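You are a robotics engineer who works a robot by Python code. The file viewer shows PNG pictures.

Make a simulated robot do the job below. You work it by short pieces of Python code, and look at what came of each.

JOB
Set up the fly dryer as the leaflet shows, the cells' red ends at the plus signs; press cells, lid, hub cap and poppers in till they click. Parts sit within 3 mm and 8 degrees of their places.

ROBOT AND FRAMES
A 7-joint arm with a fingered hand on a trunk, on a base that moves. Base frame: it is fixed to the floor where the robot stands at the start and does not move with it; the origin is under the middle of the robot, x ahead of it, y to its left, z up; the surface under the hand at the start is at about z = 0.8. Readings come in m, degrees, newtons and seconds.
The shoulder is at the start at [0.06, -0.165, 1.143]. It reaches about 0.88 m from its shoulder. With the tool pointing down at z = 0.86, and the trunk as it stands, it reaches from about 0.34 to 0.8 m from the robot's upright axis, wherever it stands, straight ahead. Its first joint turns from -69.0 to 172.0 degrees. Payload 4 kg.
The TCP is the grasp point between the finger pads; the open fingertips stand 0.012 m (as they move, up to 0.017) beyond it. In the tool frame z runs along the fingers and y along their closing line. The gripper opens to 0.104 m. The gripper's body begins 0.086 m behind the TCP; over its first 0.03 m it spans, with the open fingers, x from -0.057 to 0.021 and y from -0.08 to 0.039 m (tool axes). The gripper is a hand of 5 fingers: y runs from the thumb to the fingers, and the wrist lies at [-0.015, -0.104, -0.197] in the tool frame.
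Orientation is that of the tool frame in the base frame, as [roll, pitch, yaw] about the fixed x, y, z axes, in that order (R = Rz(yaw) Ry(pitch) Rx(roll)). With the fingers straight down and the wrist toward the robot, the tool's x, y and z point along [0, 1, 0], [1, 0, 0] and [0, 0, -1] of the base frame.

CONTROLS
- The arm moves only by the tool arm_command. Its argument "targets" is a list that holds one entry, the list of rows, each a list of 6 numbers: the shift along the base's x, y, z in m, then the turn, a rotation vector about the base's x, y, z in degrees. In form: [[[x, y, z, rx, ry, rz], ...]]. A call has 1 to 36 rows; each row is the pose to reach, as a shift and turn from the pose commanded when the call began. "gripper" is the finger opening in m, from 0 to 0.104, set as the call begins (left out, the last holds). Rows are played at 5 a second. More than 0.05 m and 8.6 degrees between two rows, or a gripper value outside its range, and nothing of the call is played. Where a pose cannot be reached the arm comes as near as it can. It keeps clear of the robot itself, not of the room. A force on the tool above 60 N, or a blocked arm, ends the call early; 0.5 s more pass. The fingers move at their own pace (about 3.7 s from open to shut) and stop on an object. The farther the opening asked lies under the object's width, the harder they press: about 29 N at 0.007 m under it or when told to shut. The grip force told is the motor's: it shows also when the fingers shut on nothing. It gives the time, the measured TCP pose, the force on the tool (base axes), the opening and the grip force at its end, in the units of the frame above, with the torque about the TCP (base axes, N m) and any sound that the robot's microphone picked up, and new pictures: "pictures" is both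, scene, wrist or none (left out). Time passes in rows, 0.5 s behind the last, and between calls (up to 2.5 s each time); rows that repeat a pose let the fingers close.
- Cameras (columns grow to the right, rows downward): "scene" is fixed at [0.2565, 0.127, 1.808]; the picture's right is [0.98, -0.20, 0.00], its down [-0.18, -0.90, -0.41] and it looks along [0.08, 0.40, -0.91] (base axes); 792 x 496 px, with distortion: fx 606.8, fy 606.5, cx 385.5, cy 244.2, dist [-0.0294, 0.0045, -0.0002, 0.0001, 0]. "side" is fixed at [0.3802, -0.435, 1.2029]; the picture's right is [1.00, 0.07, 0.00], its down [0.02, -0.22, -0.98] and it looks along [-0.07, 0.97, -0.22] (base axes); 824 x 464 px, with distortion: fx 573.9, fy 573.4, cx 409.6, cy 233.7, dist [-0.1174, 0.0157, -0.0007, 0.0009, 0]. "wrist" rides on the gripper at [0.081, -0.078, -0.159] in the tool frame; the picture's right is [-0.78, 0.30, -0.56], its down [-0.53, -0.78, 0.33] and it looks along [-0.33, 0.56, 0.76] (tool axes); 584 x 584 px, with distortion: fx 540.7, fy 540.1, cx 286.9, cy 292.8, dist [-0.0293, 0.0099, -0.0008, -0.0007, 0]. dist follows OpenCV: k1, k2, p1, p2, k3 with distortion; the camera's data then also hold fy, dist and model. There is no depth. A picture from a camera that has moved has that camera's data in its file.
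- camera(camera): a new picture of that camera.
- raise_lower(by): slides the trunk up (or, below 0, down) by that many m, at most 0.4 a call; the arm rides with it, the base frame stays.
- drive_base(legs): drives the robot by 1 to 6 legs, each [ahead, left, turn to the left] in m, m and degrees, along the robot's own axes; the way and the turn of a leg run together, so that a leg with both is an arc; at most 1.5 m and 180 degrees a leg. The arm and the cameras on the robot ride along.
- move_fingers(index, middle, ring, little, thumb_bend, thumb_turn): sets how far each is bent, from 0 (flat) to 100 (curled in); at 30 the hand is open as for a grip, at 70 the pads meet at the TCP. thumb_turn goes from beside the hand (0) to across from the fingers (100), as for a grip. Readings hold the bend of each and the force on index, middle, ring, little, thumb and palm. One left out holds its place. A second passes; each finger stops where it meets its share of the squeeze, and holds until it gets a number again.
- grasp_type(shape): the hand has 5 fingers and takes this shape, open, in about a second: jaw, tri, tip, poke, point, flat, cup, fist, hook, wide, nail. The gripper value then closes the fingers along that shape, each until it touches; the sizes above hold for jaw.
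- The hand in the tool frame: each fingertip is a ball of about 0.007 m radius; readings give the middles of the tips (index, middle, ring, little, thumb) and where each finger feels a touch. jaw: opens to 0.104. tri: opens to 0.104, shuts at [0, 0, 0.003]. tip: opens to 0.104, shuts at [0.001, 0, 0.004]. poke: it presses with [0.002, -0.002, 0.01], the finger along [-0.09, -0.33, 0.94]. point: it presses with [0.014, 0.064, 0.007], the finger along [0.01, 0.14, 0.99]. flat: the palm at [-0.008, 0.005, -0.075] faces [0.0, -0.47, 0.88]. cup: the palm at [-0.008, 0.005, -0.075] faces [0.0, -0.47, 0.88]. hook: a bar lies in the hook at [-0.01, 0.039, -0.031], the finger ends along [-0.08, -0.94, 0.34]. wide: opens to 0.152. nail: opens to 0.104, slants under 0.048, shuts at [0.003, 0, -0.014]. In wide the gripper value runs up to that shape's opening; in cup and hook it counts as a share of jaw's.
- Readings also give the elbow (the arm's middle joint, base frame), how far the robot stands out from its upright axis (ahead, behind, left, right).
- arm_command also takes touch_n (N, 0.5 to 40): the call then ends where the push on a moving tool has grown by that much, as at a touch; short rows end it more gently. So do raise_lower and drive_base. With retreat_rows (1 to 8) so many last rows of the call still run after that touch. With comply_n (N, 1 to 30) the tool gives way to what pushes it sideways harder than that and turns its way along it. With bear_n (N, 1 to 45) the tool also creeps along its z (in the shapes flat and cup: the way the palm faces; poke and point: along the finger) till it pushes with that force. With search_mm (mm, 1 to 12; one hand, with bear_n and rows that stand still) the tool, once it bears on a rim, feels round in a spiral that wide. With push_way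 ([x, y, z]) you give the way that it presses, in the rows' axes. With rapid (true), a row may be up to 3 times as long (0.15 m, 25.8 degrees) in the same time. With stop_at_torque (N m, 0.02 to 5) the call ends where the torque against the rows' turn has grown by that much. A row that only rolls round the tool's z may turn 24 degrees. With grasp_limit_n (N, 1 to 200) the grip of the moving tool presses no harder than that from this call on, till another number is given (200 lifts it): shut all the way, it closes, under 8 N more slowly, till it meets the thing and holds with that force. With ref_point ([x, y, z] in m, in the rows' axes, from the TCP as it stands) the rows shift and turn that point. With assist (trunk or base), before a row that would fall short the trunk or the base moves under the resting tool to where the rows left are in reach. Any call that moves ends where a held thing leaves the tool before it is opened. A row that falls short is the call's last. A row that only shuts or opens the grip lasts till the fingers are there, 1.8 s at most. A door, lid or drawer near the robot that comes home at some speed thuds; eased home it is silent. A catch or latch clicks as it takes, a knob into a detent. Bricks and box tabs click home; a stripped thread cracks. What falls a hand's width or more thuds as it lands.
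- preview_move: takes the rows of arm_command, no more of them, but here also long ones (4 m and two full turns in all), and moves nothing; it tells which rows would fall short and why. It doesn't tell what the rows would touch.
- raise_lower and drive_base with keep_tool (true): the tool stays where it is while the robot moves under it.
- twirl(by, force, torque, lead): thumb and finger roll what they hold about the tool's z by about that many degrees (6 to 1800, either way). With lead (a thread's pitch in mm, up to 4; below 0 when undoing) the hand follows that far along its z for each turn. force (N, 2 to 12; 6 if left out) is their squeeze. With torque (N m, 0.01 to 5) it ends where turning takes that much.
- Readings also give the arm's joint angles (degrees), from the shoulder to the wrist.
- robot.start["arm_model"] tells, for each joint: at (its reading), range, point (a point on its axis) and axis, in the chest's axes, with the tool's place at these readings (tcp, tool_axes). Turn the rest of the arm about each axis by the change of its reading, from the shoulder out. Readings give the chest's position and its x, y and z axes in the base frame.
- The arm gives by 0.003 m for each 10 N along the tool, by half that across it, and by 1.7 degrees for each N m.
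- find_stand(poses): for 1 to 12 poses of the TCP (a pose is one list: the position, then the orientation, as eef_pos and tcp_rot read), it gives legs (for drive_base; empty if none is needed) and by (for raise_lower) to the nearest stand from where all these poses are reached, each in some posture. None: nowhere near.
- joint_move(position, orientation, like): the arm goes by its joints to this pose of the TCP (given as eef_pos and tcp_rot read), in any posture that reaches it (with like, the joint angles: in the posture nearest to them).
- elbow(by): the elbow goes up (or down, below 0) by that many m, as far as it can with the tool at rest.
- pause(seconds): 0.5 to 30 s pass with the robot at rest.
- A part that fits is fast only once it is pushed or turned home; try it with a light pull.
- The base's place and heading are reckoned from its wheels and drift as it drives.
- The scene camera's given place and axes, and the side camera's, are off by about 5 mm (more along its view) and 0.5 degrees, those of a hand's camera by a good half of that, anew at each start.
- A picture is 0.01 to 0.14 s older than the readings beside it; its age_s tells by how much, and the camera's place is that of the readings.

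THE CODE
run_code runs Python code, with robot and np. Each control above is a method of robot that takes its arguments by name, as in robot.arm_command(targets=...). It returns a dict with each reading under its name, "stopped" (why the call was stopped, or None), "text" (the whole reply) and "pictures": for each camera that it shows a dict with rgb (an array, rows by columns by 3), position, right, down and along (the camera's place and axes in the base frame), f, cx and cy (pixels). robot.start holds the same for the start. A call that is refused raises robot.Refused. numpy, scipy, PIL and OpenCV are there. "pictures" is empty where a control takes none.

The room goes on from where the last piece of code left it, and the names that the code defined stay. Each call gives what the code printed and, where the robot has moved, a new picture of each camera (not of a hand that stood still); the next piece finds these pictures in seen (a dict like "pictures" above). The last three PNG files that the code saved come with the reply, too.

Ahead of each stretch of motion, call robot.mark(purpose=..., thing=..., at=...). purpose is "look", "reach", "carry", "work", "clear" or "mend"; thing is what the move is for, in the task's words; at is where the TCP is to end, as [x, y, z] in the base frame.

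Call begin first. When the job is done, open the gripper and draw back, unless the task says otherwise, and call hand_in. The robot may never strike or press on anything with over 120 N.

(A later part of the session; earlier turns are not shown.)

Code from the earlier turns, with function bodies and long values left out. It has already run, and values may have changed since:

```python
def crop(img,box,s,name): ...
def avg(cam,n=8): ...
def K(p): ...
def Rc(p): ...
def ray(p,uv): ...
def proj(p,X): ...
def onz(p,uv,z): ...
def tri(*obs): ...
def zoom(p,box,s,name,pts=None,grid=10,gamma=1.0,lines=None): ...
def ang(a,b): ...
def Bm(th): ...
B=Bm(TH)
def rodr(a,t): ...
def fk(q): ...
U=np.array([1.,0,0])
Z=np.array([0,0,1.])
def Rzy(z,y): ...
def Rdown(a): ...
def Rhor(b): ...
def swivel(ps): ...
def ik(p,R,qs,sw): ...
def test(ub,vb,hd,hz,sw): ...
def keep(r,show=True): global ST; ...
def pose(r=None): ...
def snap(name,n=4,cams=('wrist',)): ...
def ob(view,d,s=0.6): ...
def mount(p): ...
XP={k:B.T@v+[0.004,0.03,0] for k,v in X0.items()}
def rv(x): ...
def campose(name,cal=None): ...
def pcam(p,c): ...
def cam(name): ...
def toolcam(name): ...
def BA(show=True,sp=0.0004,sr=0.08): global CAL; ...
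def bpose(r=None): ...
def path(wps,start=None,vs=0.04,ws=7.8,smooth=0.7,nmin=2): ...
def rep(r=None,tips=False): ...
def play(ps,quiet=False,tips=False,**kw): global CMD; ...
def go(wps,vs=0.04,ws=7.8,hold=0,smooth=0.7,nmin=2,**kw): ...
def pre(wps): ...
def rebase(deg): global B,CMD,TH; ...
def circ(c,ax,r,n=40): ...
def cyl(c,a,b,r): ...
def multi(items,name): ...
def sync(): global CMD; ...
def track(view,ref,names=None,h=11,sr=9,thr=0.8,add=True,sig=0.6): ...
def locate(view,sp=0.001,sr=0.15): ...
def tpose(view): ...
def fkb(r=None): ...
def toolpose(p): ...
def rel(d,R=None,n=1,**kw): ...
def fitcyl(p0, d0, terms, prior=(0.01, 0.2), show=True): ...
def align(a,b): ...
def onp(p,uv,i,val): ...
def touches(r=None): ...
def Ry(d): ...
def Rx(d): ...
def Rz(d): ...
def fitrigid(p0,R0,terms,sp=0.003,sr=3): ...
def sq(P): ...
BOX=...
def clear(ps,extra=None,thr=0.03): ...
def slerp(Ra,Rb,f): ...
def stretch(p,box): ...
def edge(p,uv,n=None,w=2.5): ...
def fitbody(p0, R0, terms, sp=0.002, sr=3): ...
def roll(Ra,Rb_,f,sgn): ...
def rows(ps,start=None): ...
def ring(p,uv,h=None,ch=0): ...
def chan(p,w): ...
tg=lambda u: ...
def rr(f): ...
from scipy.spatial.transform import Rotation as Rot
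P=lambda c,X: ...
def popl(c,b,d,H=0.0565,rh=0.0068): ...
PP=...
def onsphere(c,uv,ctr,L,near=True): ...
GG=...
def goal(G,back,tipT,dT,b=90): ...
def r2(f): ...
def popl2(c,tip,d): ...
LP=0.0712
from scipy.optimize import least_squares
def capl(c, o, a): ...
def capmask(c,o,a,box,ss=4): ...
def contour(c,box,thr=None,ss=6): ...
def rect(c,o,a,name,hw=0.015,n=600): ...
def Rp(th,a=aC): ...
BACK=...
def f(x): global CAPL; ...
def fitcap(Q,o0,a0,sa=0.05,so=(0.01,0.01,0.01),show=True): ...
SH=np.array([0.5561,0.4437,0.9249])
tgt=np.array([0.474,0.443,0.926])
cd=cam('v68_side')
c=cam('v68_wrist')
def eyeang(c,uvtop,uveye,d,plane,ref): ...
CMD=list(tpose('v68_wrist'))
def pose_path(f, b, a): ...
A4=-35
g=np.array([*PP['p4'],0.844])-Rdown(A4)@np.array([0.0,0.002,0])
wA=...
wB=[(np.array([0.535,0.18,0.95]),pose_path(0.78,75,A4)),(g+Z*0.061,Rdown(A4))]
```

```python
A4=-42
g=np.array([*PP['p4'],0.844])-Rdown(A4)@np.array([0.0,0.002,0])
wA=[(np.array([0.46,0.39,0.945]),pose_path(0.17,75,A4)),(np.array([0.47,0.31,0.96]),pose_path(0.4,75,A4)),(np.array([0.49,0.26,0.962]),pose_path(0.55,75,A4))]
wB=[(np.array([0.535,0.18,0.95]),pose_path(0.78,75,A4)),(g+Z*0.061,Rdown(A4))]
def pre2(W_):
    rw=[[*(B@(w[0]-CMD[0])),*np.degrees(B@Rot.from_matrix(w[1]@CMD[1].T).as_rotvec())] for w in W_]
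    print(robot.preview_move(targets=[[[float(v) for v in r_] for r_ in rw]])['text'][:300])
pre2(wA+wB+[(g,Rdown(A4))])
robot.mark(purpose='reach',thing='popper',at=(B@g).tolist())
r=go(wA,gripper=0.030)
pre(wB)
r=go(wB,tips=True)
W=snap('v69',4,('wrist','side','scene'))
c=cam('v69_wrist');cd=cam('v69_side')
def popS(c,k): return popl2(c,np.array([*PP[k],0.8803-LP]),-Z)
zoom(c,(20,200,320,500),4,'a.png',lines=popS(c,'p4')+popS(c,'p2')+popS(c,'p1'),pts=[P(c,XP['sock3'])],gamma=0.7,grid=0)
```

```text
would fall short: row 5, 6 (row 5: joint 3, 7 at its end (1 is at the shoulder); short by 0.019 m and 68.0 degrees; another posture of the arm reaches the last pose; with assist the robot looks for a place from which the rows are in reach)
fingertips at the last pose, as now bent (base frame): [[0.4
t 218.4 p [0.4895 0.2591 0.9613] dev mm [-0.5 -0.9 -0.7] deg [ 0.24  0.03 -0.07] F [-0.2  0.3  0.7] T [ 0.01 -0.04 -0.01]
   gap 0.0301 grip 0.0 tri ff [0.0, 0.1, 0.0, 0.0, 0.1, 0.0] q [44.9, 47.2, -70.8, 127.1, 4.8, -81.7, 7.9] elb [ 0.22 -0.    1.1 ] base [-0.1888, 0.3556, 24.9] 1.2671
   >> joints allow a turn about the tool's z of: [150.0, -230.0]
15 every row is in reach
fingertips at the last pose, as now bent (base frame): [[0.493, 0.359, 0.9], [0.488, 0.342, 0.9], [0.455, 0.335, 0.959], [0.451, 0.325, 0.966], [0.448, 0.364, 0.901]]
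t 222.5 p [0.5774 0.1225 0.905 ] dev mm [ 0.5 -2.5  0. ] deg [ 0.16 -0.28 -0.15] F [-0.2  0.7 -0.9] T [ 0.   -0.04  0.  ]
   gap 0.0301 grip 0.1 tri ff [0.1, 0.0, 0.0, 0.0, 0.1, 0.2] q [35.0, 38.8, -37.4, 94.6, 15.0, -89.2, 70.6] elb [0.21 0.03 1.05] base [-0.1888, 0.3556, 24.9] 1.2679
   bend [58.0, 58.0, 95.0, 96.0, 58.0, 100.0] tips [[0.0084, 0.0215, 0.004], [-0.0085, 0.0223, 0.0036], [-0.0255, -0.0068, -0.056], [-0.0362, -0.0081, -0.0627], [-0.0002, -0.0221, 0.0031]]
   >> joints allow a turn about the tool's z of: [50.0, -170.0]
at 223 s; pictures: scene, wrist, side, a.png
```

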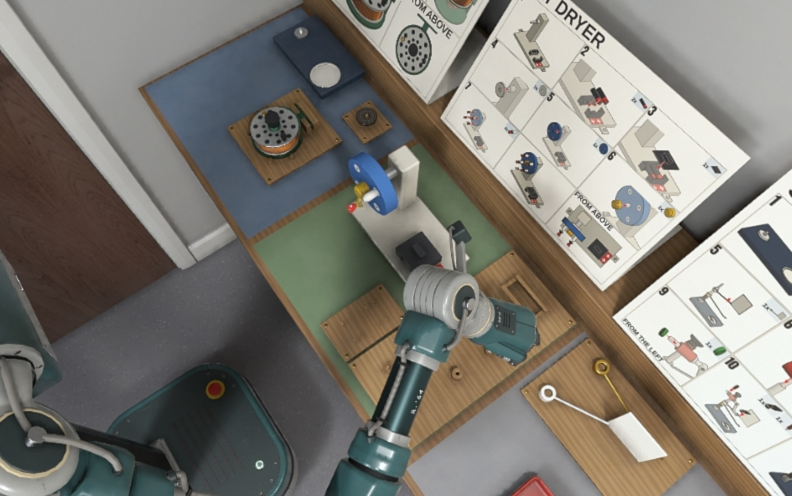

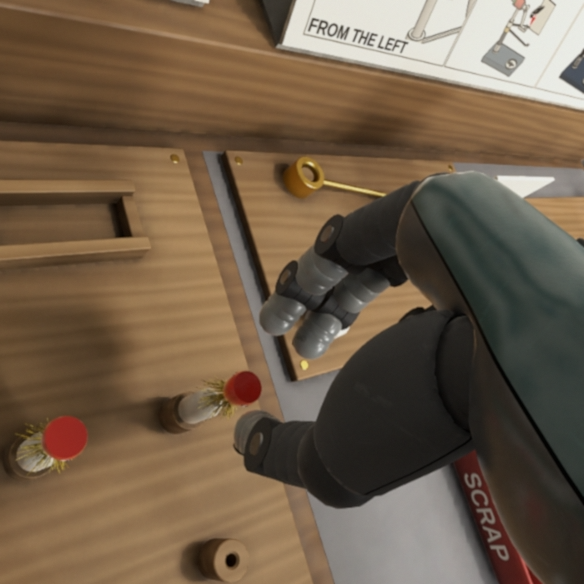

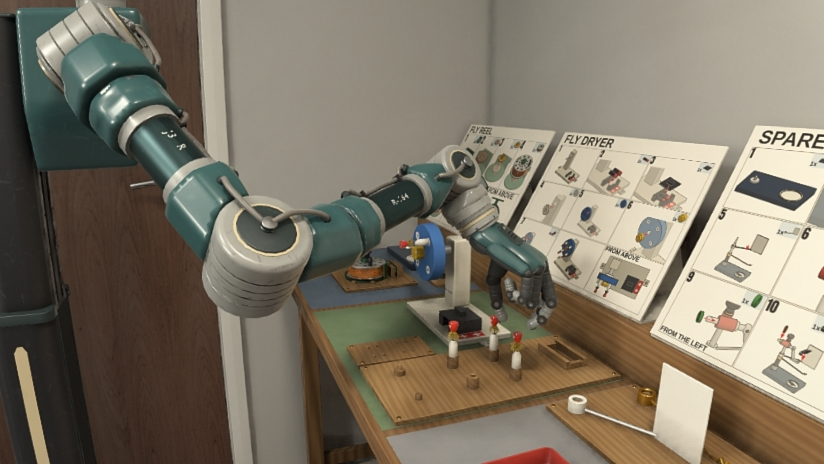

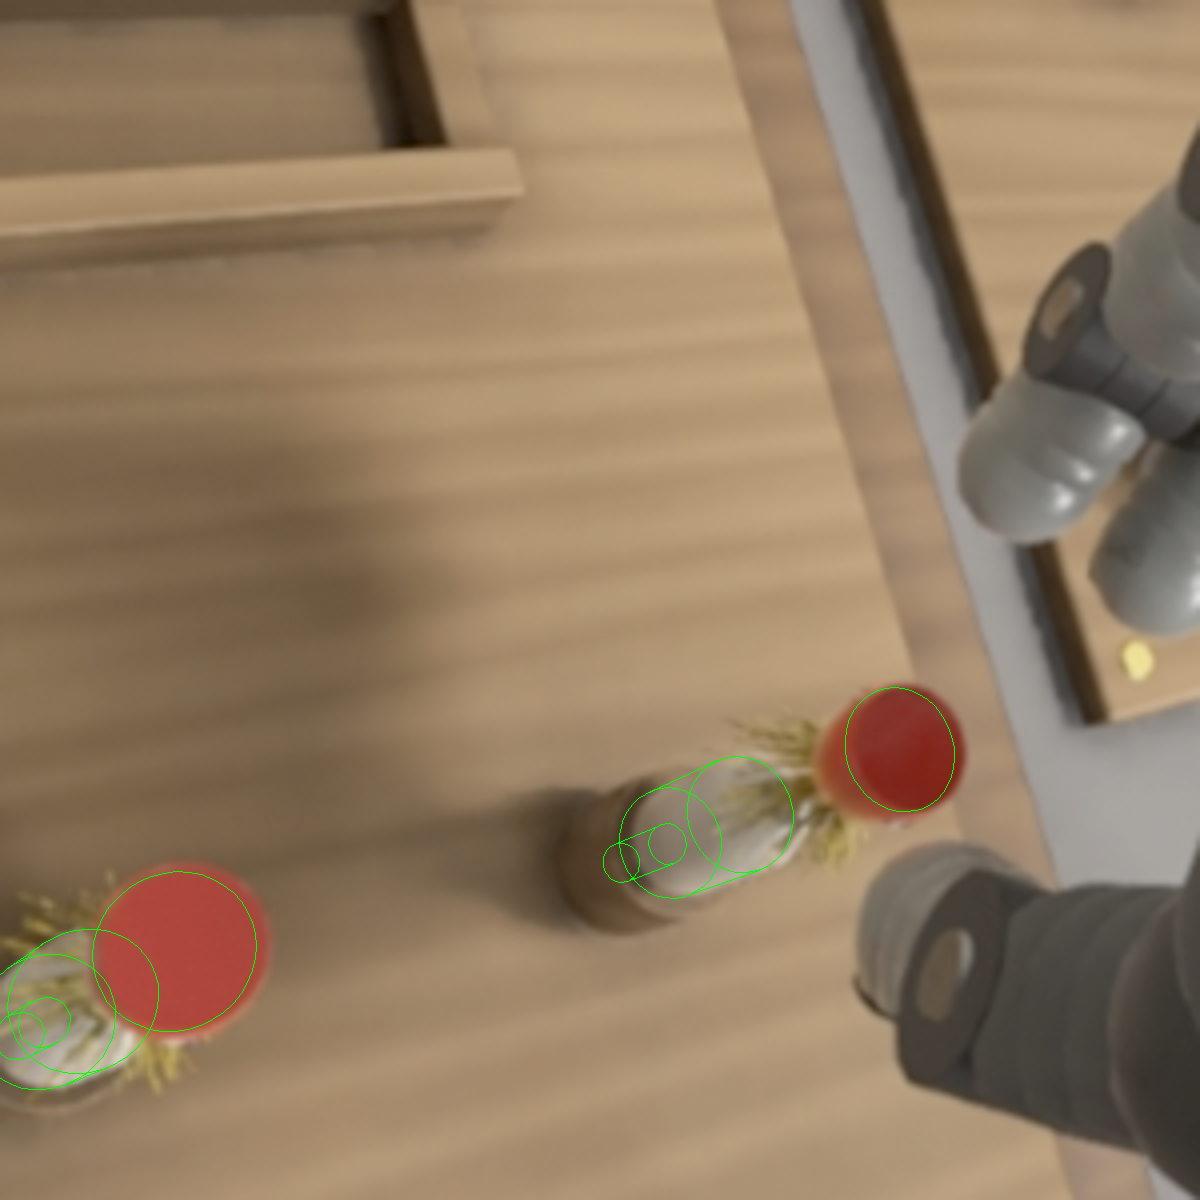

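```python
XP['p4']=np.array([*PP['p4'],0.8803]);XP['p2']=np.array([*PP['p2'],0.8803]);XP['p1']=np.array([*PP['p1'],0.8803])
print(onz(c,(246.6,386.8),0.8803))
ob('v69_wrist',{'p4':(246.6,386.8),'p2':(64.8,437.0)},0.4);locate('v69_wrist')
CMD=list(tpose('v69_wrist'));print(CMD[0])
g=np.array([*PP['p4'],0.844])-Rdown(A4)@np.array([0.0003,0.0022,0])
r=go([(g+[0,0,0.04],Rdown(A4),0.02),(g,None,0.014)],hold=1,tips=True)
W=snap('v70',3,('wrist','side'))
c=cam('v70_wrist');cd=cam('v70_side');pT,RT=tpose('v70_wrist');print(RT.T@(XP['p4']-pT))
zoom(c,(200,290,380,470),6,'a.png',lines=popS(c,'p4'),gamma=0.7)
zoom(cd,(465,300,565,390),10,'c.png',lines=popS(cd,'p4'),gamma=0.8,grid=0)
```

```text
[0.5782 0.1228 0.8803]
v69_wrist true-read [ 0.21  0.16 -1.02  0.01 -0.    0.05] n 2 rms 0.29
[0.5775 0.123  0.9043]
t 224.1 p [0.577  0.126  0.8437] dev mm [ 0.4  1.1 -0.3] deg [-0.08  0.21 -0.25] F [-0.1 -0.2  0.8] T [0.   0.   0.01]
   gap 0.0301 grip 0.0 tri ff [0.0, 0.0, 0.0, 0.0, 0.0, 0.0] q [32.1, 36.7, -40.3, 88.2, 11.5, -81.9, 73.2] elb [0.2  0.04 1.04] base [-0.1888, 0.3556, 24.9] 1.2681
   bend [58.0, 58.0, 95.0, 96.0, 58.0, 100.0] tips [[0.0084, 0.0215, 0.004], [-0.0085, 0.0223, 0.0036], [-0.0255, -0.0068, -0.056], [-0.0362, -0.0081, -0.0627], [-0.0002, -0.0221, 0.0031]]
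   >> joints allow a turn about the tool's z of: [110.0, -150.0]
[-0.0006  0.0027 -0.0366]
at 224 s; pictures: scene, wrist, side, a.png, c.png
```

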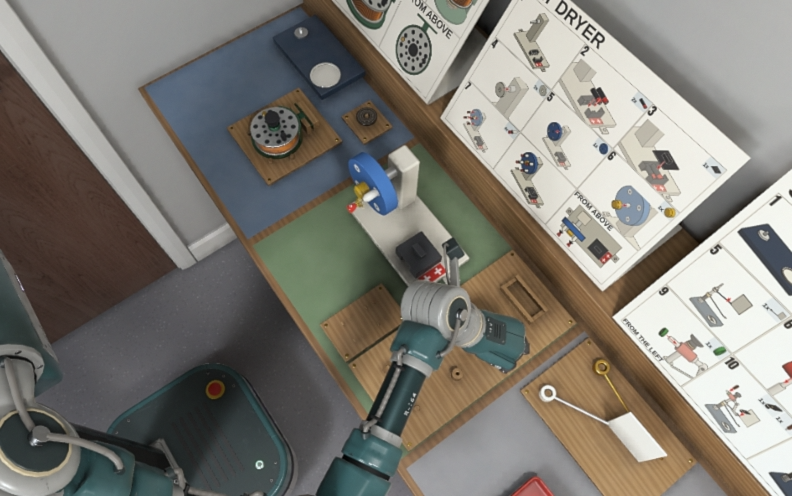

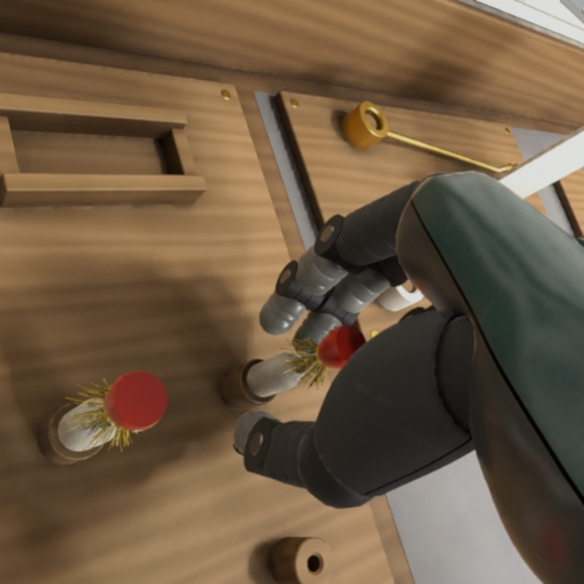

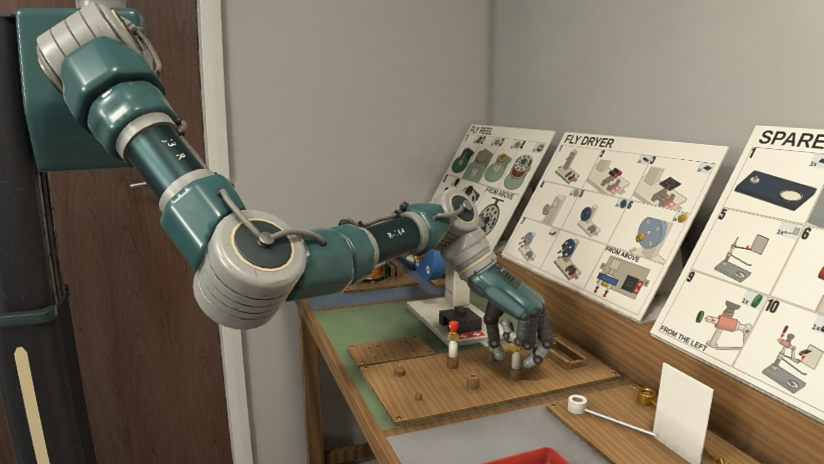

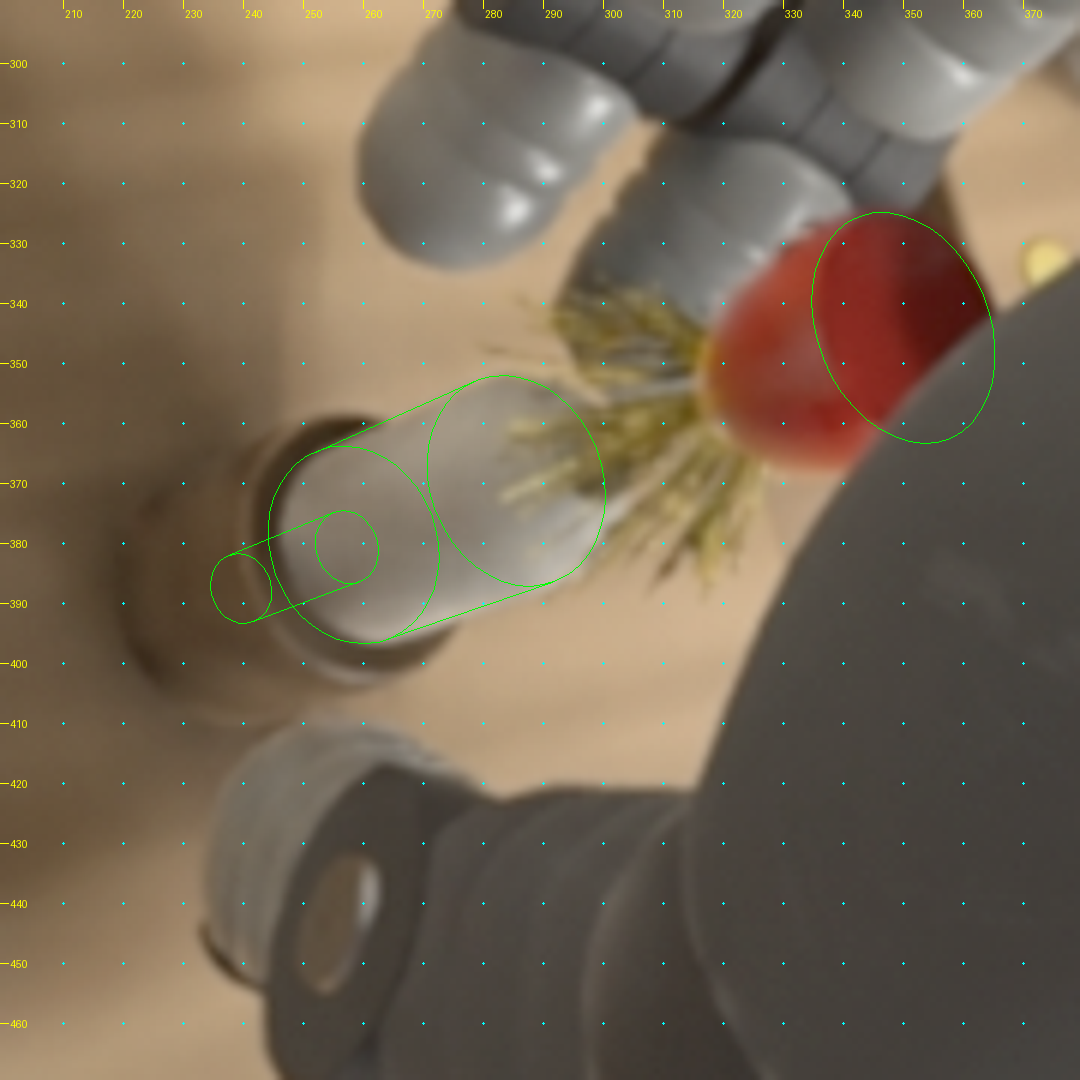

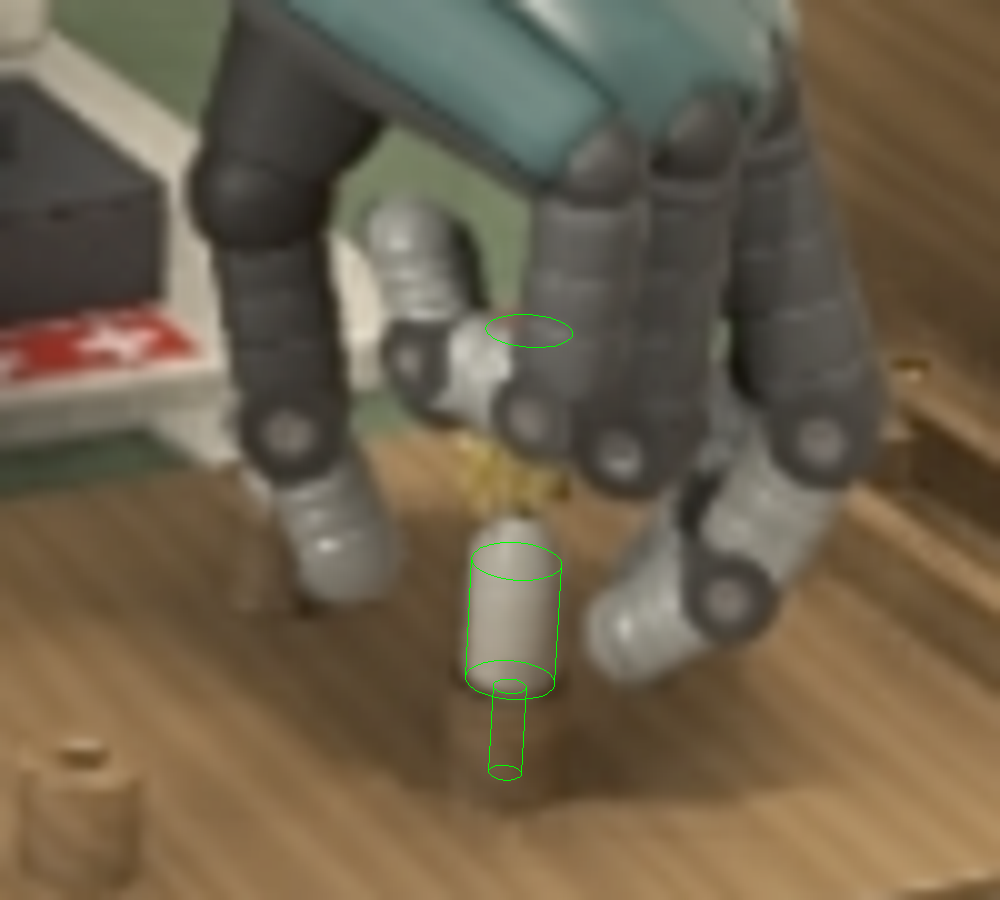

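```python
CMD=[pT.copy(),RT.copy()]
r=rel(np.zeros(3),n=2,gripper=0.005,grasp_limit_n=10,tips=True)
W=snap('v71',3,('wrist','side'))
c=cam('v71_wrist');cd=cam('v71_side')
zoom(c,(200,290,380,470),6,'a.png',lines=popS(c,'p4'),gamma=0.7)
zoom(cd,(465,300,565,390),10,'c.png',lines=popS(cd,'p4'),gamma=0.8,grid=0)
```

```text
t 226.0 p [0.577  0.1257 0.8441] dev mm [ 0.3 -0.2  0.4] deg [-0.08 -0.01 -0.03] F [ 0.5 -0.1  0.8] T [-0.02 -0.01  0.03]
   gap 0.0082 grip 10.6 tri ff [3.2, 3.8, 0.1, 0.0, 7.0, 0.0] q [32.1, 36.7, -40.3, 88.3, 11.5, -81.9, 73.2] elb [0.2  0.04 1.04] base [-0.1888, 0.3556, 24.9] 1.2681
   bend [69.0, 68.0, 99.0, 100.0, 66.0, 100.0] tips [[0.0094, 0.0086, 0.0041], [-0.0087, 0.0097, 0.0039], [-0.0248, -0.0075, -0.0621], [-0.0362, -0.0077, -0.0684], [0.0, -0.0105, 0.0018]]
   >> mean force: [0.07, -0.05, -0.06]
   >> touch: [[0.0047, 0.0047, 0.0021], [-0.0048, 0.0062, 0.0041], -, -, [0.0008, -0.0058, 0.002]]
   >> joints allow a turn about the tool's z of: [110.0, -150.0]
at 226 s; pictures: scene, wrist, side, a.png, c.png
```

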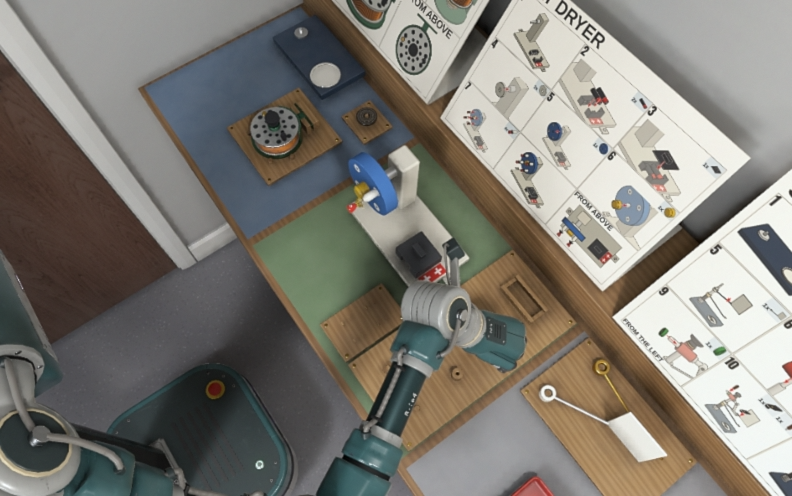

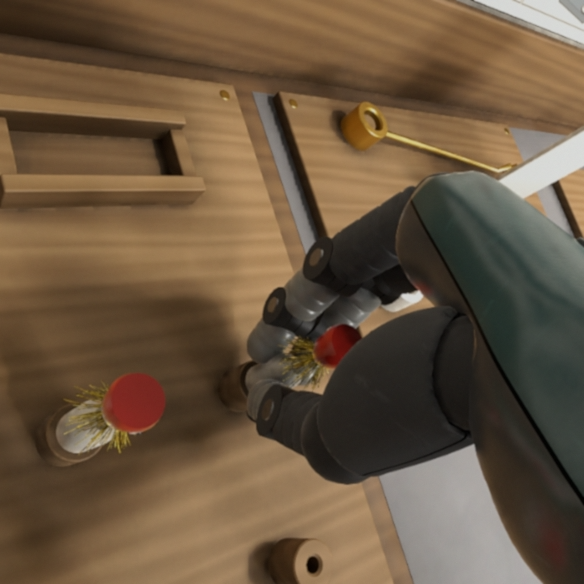

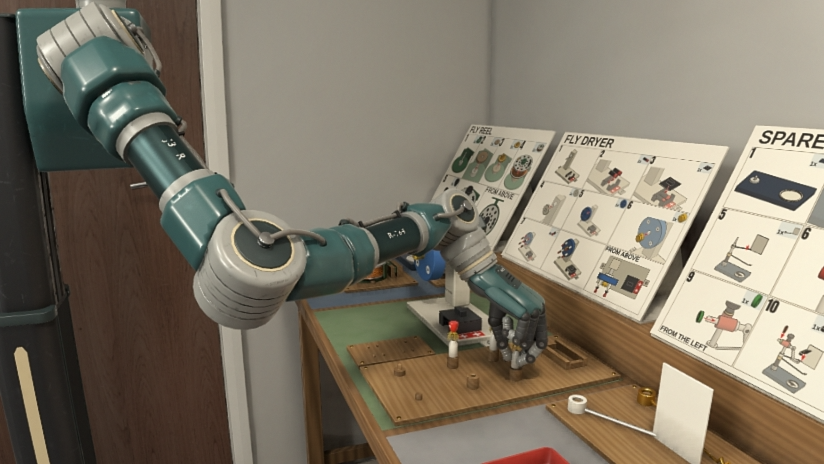

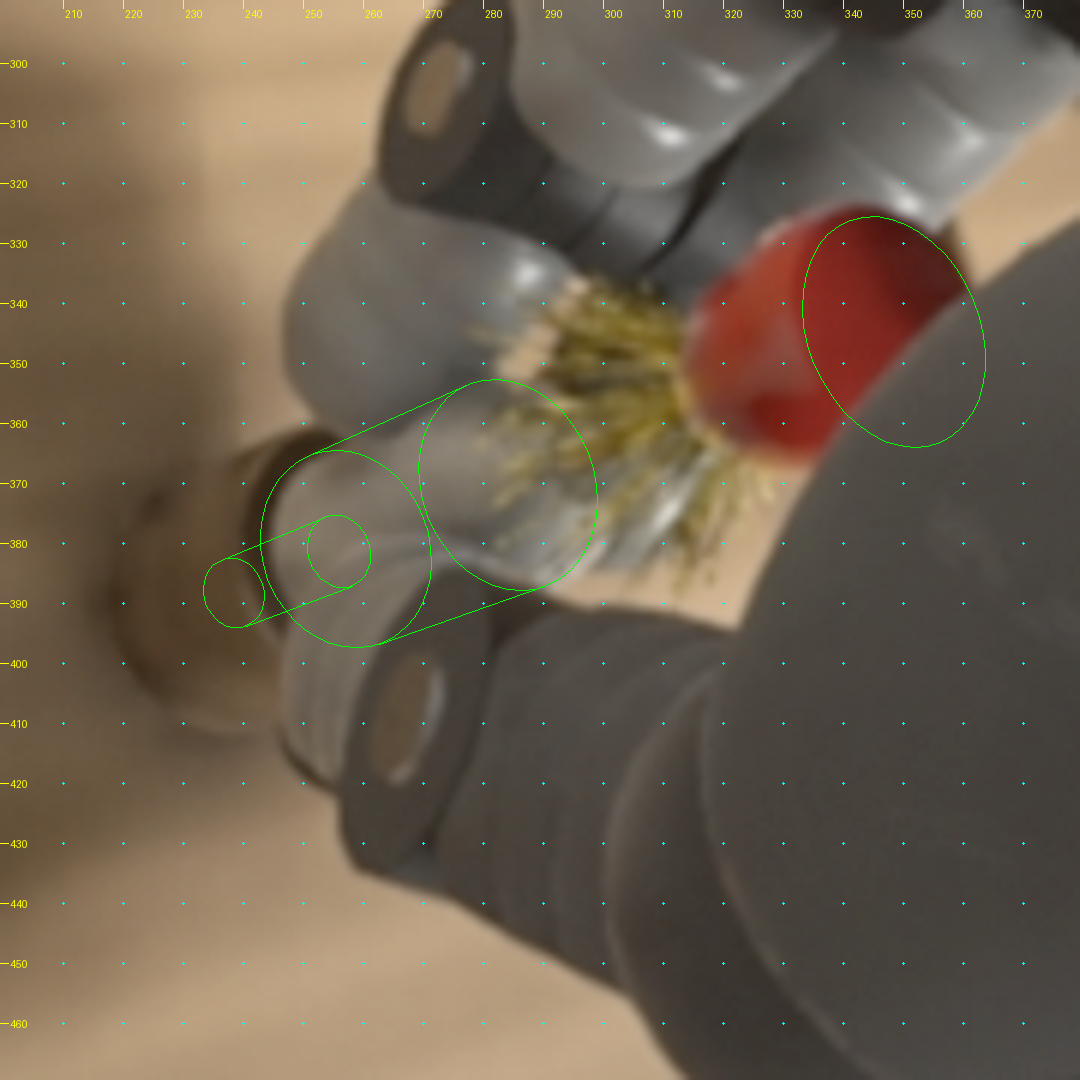

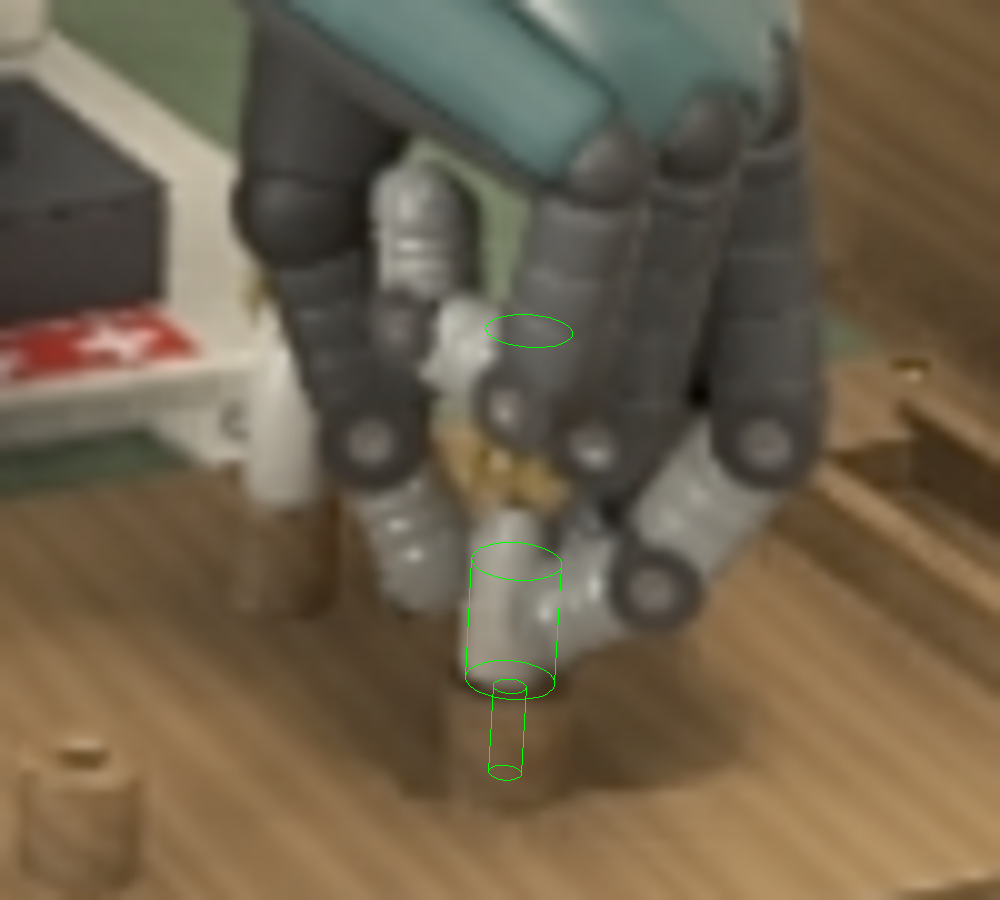

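```python
CMD=list(tpose('v71_wrist'));p0=CMD[0].copy()
tipT=np.array([0.0,0.0012,0.0337]);dT=np.array([-0.012,-0.02,1.0]);dT/=np.linalg.norm(dT)
b4=90-A4
BOX.pop('p4',None);BOX['s4']=[0.569,0.587,0.115,0.133,0.8,0.825]
pg,Rg=goal(GG['G4'],0.015,tipT,dT,b=b4)
POP=np.array([[*(tipT-dT*s),r_] for s,r_ in [(0.002,0.003),(0.01,0.003),(0.02,0.007),(0.03,0.007)]])
pp=lambda f:pose_path(f,b4,A4)
wA=[(p0+Z*0.018,None,0.006),(p0+Z*0.07,pp(0.98),0.02),(np.array([0.535,0.18,0.95]),pp(0.76)),(np.array([0.485,0.26,0.945]),pp(0.5))]
wB=[(np.array([0.458,0.35,0.915]),pp(0.22)),(np.array([0.468,pg[1],pg[2]]),Rg),(pg,Rg,0.015)]
ps=path(wA+wB);clear(ps[4:],np.vstack([POP,BACK]))
print([round(np.degrees(np.linalg.norm(Rot.from_matrix(R@CMD[1].T).as_rotvec()))) for p,R in ps])
print(Rot.from_matrix(ps[-1][1]@CMD[1].T).as_rotvec(),Rot.from_matrix(ps[-8][1]@CMD[1].T).as_rotvec())
pre(wA+wB)
```

```text
clearance (m,row,sphere): {'s4': (0.0262, 0, 21), 'q2': (0.0122, 28, 12), 'cap2': (0.017, 28, 21), 'shaft': (0.0246, 28, 21), 'wheel2': (0.0139, 28, 21)} rows 29
[0, 0, 0, 1, 2, 4, 8, 16, 23, 31, 39, 46, 54, 62, 69, 77, 84, 92, 100, 107, 115, 123, 130, 138, 145, 153, 161, 168, 175, 179, 180, 180, 180]
[ 2.1909 -0.0017 -2.2449] [-1.8386 -0.0666  1.9356]
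33 every row is in reach
fingertips at the last pose, as now bent (base frame): [[0.285, 0.593, 0.887], [0.28, 0.605, 0.899], [0.22, 0.578, 0.923], [0.211, 0.583, 0.93], [0.286, 0.587, 0.907]]
at 226 s; pictures: scene, wrist, side
```

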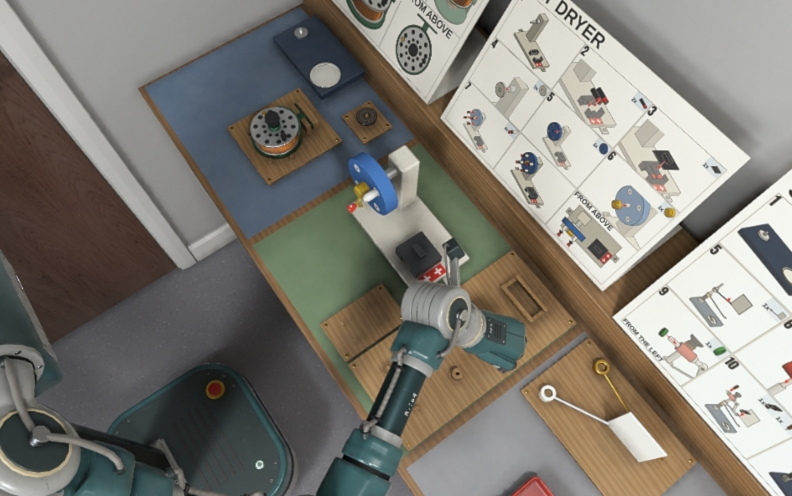

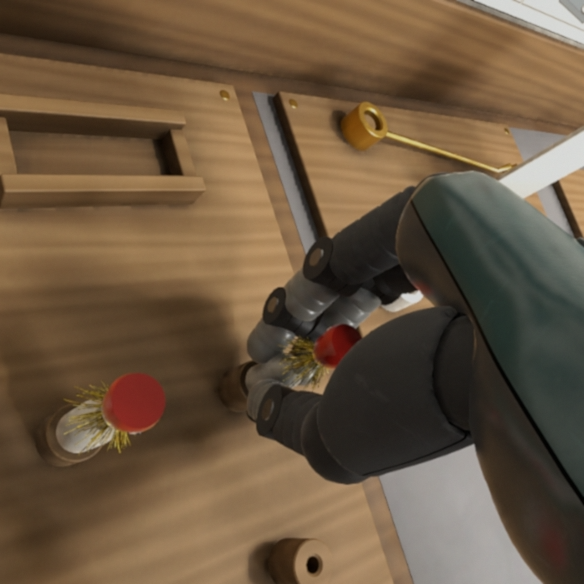

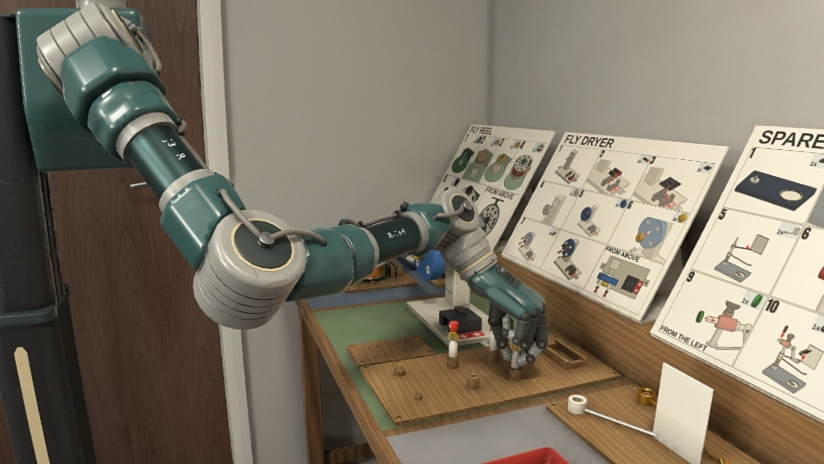

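```python
robot.mark(purpose='carry',thing='popper',at=(B@goal(GG['G4'],-0.015,tipT,dT,b=b4)[0]).tolist())
r=go([(p0+Z*0.018,None,0.006),(p0+Z*0.03,None,0.012),(p0+Z*0.07,pp(0.95),0.02)],tips=True)
assert ST['grasp_force']>3 and ST['finger_gap']>0.0055 and not ST['stopped']
w=wA[2:]+wB
clear(path(w),np.vstack([POP,BACK]))
r=go(w,hold=1,tips=True)
W=snap('v72',5,('wrist','side','scene'))
c=cam('v72_wrist');cd=cam('v72_side');cs=cam('v72_scene');pT,RT=tpose('v72_wrist')
tip=pT+RT@tipT;d=RT@dT
zoom(c,(180,290,380,450),6,'a.png',gamma=0.7,lines=popl2(c,tip,d))
zoom(cd,(375,235,445,290),16,'b.png',gamma=0.8,grid=5,lines=popl2(cd,tip,d))
zoom(cs,(325,185,395,240),16,'c.png',gamma=0.8,grid=5,lines=popl2(cs,tip,d))
```

```text
t 228.1 p [0.5753 0.1262 0.9144] dev mm [-1.6  0.6  0.3] deg [0.06 0.11 0.22] F [-0.1 -0.4  0. ] T [0.01 0.03 0.  ]
   gap 0.0083 grip 10.1 tri ff [4.2, 4.5, 0.0, 0.1, 7.2, 0.0] q [35.5, 40.5, -40.1, 97.8, 13.0, -88.1, 65.5] elb [0.21 0.03 1.06] base [-0.1888, 0.3556, 24.9] 1.2681
   bend [69.0, 69.0, 100.0, 100.0, 66.0, 100.0] tips [[0.0073, 0.0088, 0.0042], [-0.01, 0.0096, 0.003], [-0.0251, -0.0047, -0.0646], [-0.0372, -0.0064, -0.0704], [0.0, -0.0105, 0.0018]]
   >> touch: [[0.0046, 0.0043, 0.0038], [-0.0058, 0.0063, 0.0034], -, -, [-0.0001, -0.0049, 0.0018]]
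   >> joints allow a turn about the tool's z of: [50.0, -210.0]
clearance (m,row,sphere): {'q2': (0.0122, 26, 12), 'cap2': (0.017, 26, 21), 'shaft': (0.0246, 26, 21), 'wheel2': (0.0139, 26, 21)} rows 27
t 234.5 p [0.5075 0.4152 0.8994] dev mm [ 0.  -0.5 -0.1] deg [-0.09  0.1  -0.03] F [ 0.1  0.7 -0.5] T [0.   0.01 0.  ]
   gap 0.0077 grip 10.0 tri ff [3.8, 4.9, 0.0, 0.0, 7.7, 0.0] q [59.0, 33.7, -107.9, 111.7, -18.5, -56.5, -34.8] elb [0.29 0.06 1.11] base [-0.1888, 0.3556, 24.9] 1.2679
   bend [69.0, 69.0, 100.0, 100.0, 67.0, 100.0] tips [[0.0076, 0.0073, 0.0036], [-0.0085, 0.0085, 0.0033], [-0.0251, -0.0047, -0.0646], [-0.0372, -0.0064, -0.0704], [0.0, -0.0105, 0.0018]]
   >> touch: [[0.0032, 0.0048, 0.0039], [-0.0059, 0.0068, 0.0039], -, -, [0.0002, -0.0046, 0.0012]]
   >> joints allow a turn about the tool's z of: [200.0, -120.0]
at 235 s; pictures: scene, wrist, side, a.png, b.png, c.png
```

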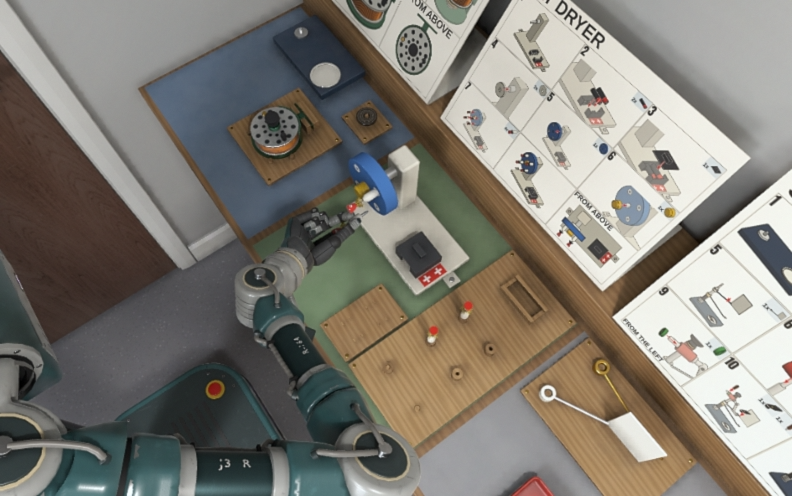

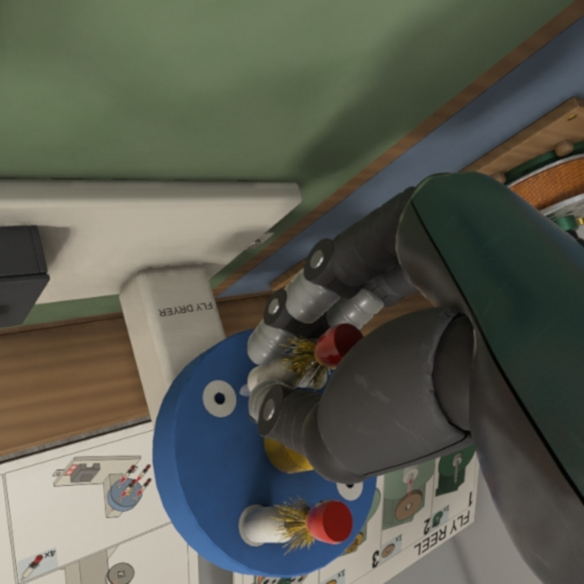

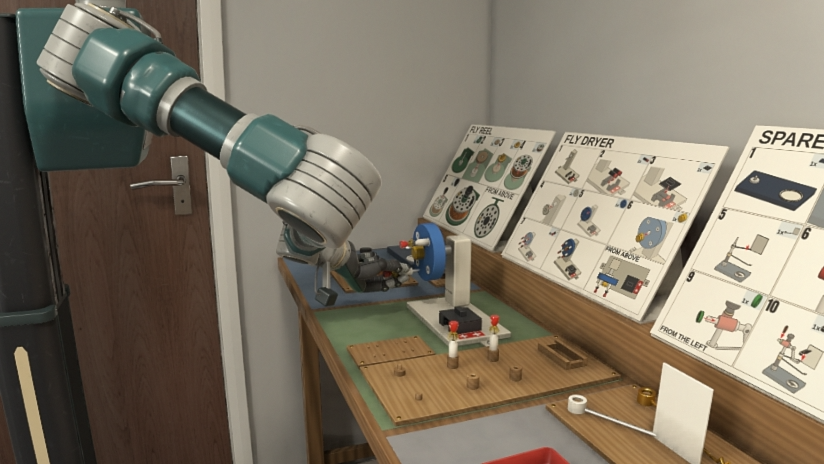

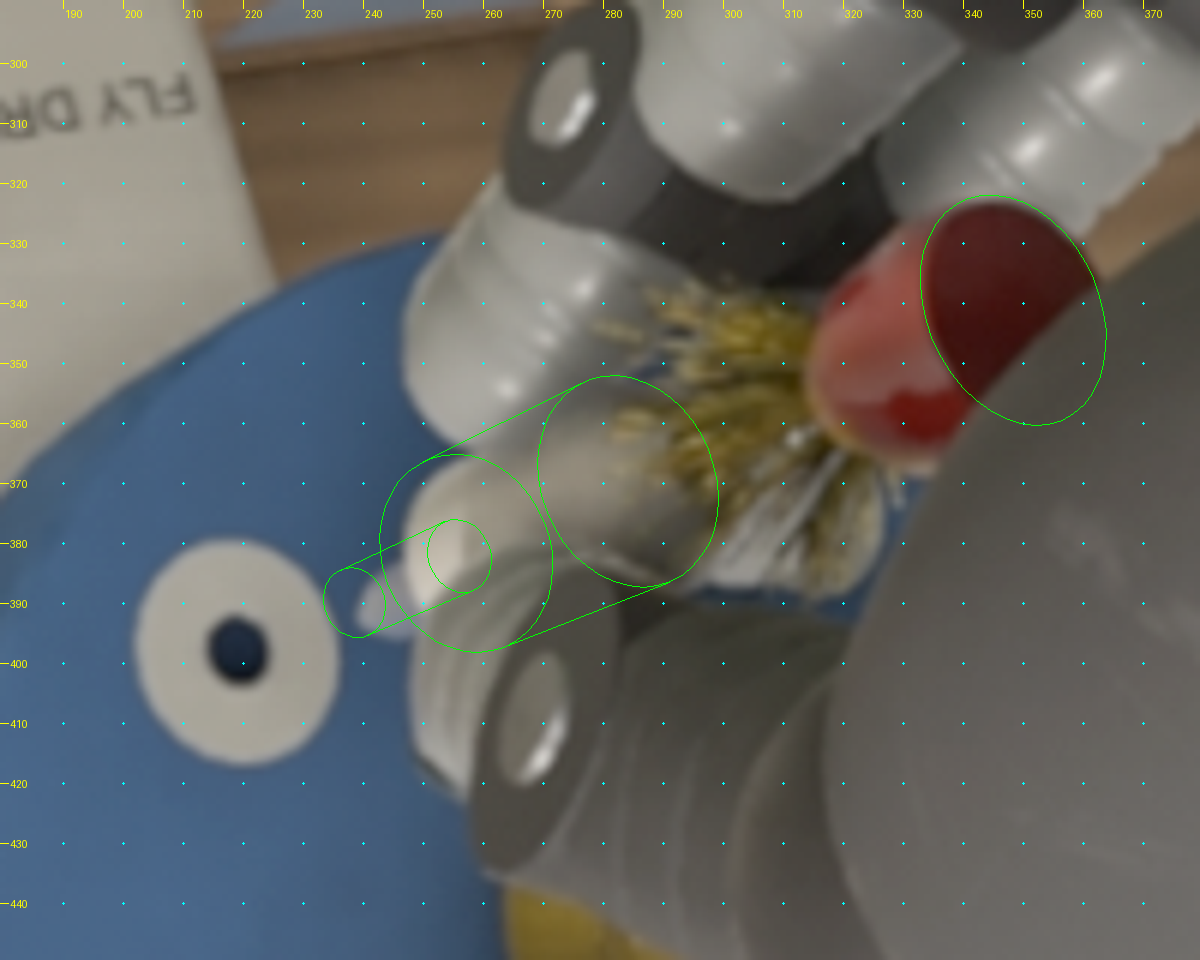

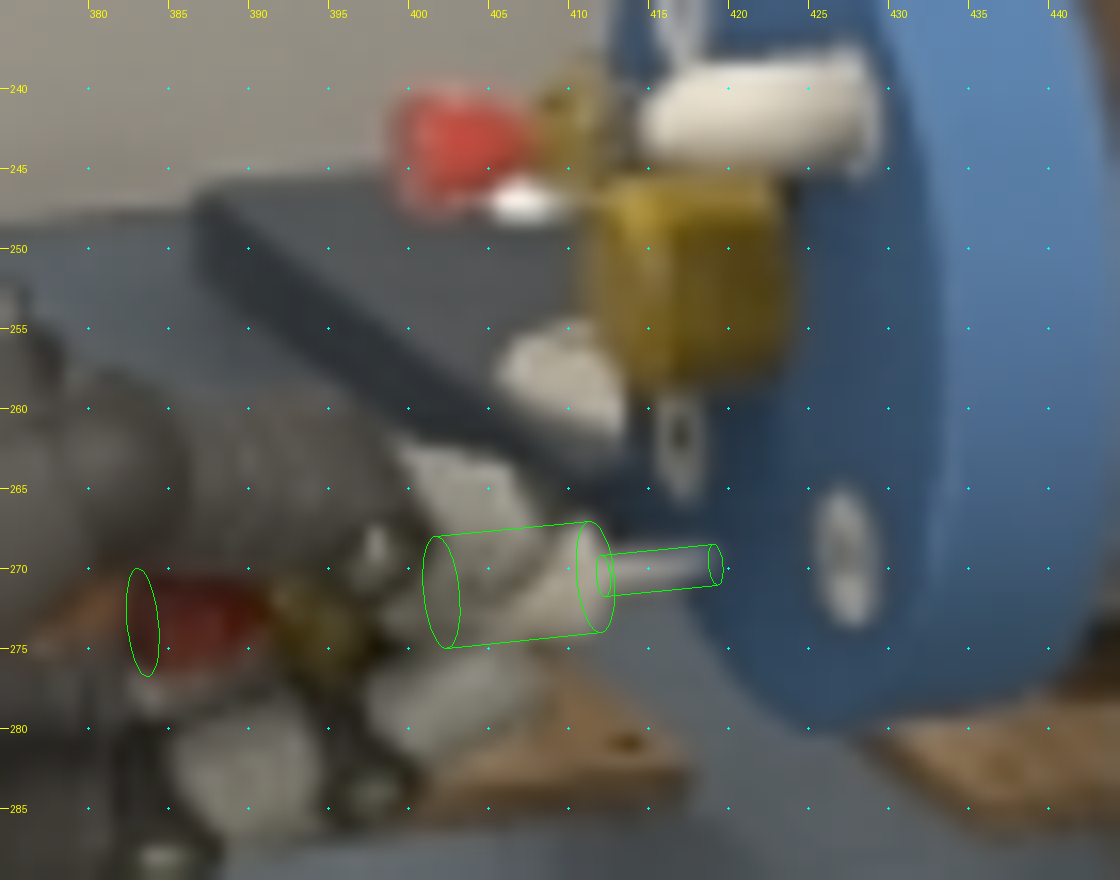

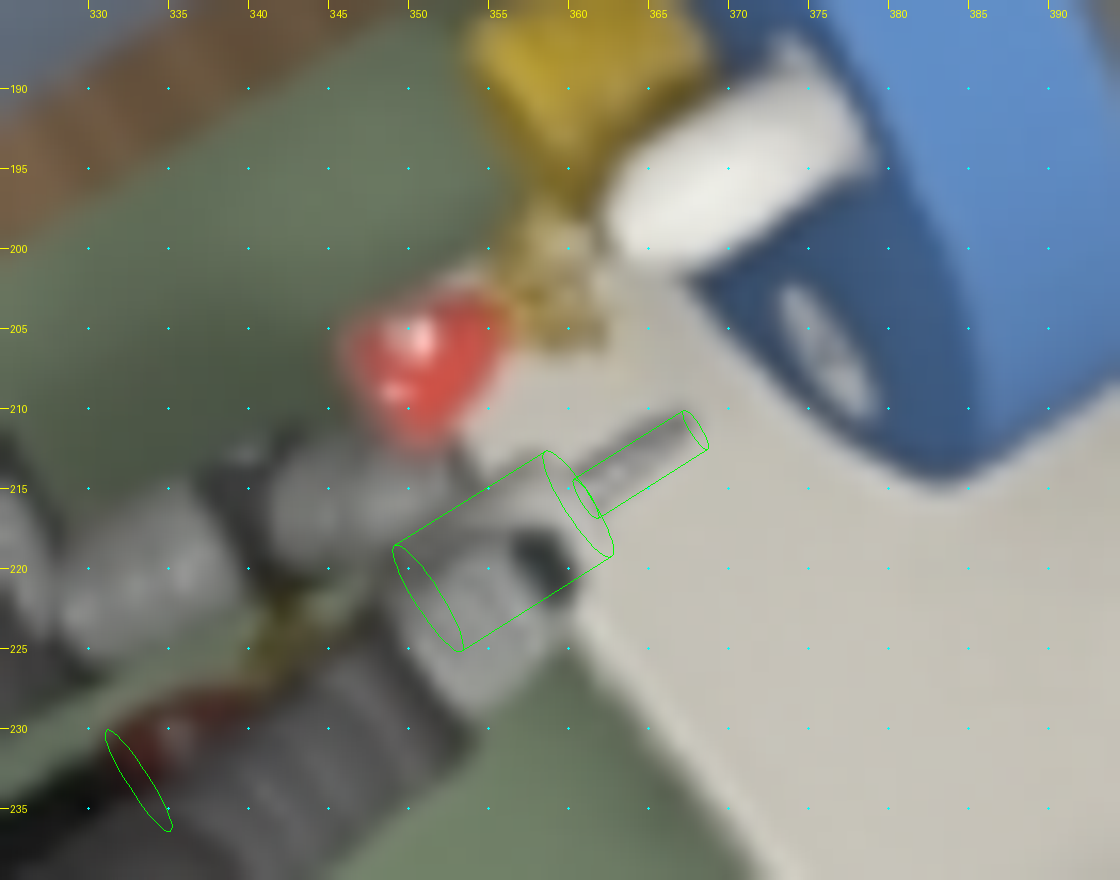

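```python
q=ring(c,(219,398),30);print(q)
ob('v72_wrist',{'G4':q},0.2);track('v72_wrist','v38_wrist',names=['tD','tE'],h=8)
locate('v72_wrist');c=cam('v72_wrist');pT,RT=tpose('v72_wrist');print(pT,P(c,GG['G4']))
print('side',ring(cd,(427.3,269.3),6),P(cd,GG['G4']),'scene',ring(cs,(376.2,206.6),5),P(cs,GG['G4']))
tip,e=tri((c,(243.1,391.4)),(cd,(419.3,269.8)),(cs,(367.4,210.9)));print(tip,e)
hd,e=tri((c,(349.4,342.0)),(cd,(383.1,273.5)));print(hd,e,np.linalg.norm(hd-tip))
d=(tip-hd)/np.linalg.norm(hd-tip);print(d,RT.T@(tip-pT),RT.T@d)
zoom(c,(195,305,365,435),7,'a.png',gamma=0.7,lines=popl2(c,tip,d),grid=0)
zoom(cd,(375,250,435,285),18,'b.png',gamma=0.8,grid=0,lines=popl2(cd,tip,d))
zoom(cs,(325,195,385,240),18,'c.png',gamma=0.8,grid=0,lines=popl2(cs,tip,d))
```

```text
[218.8977 398.2347]
tD [0.  0.4] 0.95; tE [-0.1  0.3] 0.98; 
v72_wrist true-read [-0.67  0.05  0.23 -0.08  0.04 -0.05] n 3 rms 0.38
[0.5065 0.416  0.8997] [218.953  398.2664]
side [427.5035 269.4098] [427.3764 268.9589] scene [376.2166 206.6704] [375.9859 206.472 ]
[0.5397 0.4182 0.8981] [1.1, 1.0, 0.3]
[0.4688 0.4168 0.8982] [0.4, 0.4] 0.07090141622236482
[ 0.9998  0.0201 -0.0005] [-0.0011  0.002   0.0333] [-0.0295 -0.0069  0.9995]
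at 235 s; pictures: a.png, b.png, c.png
```

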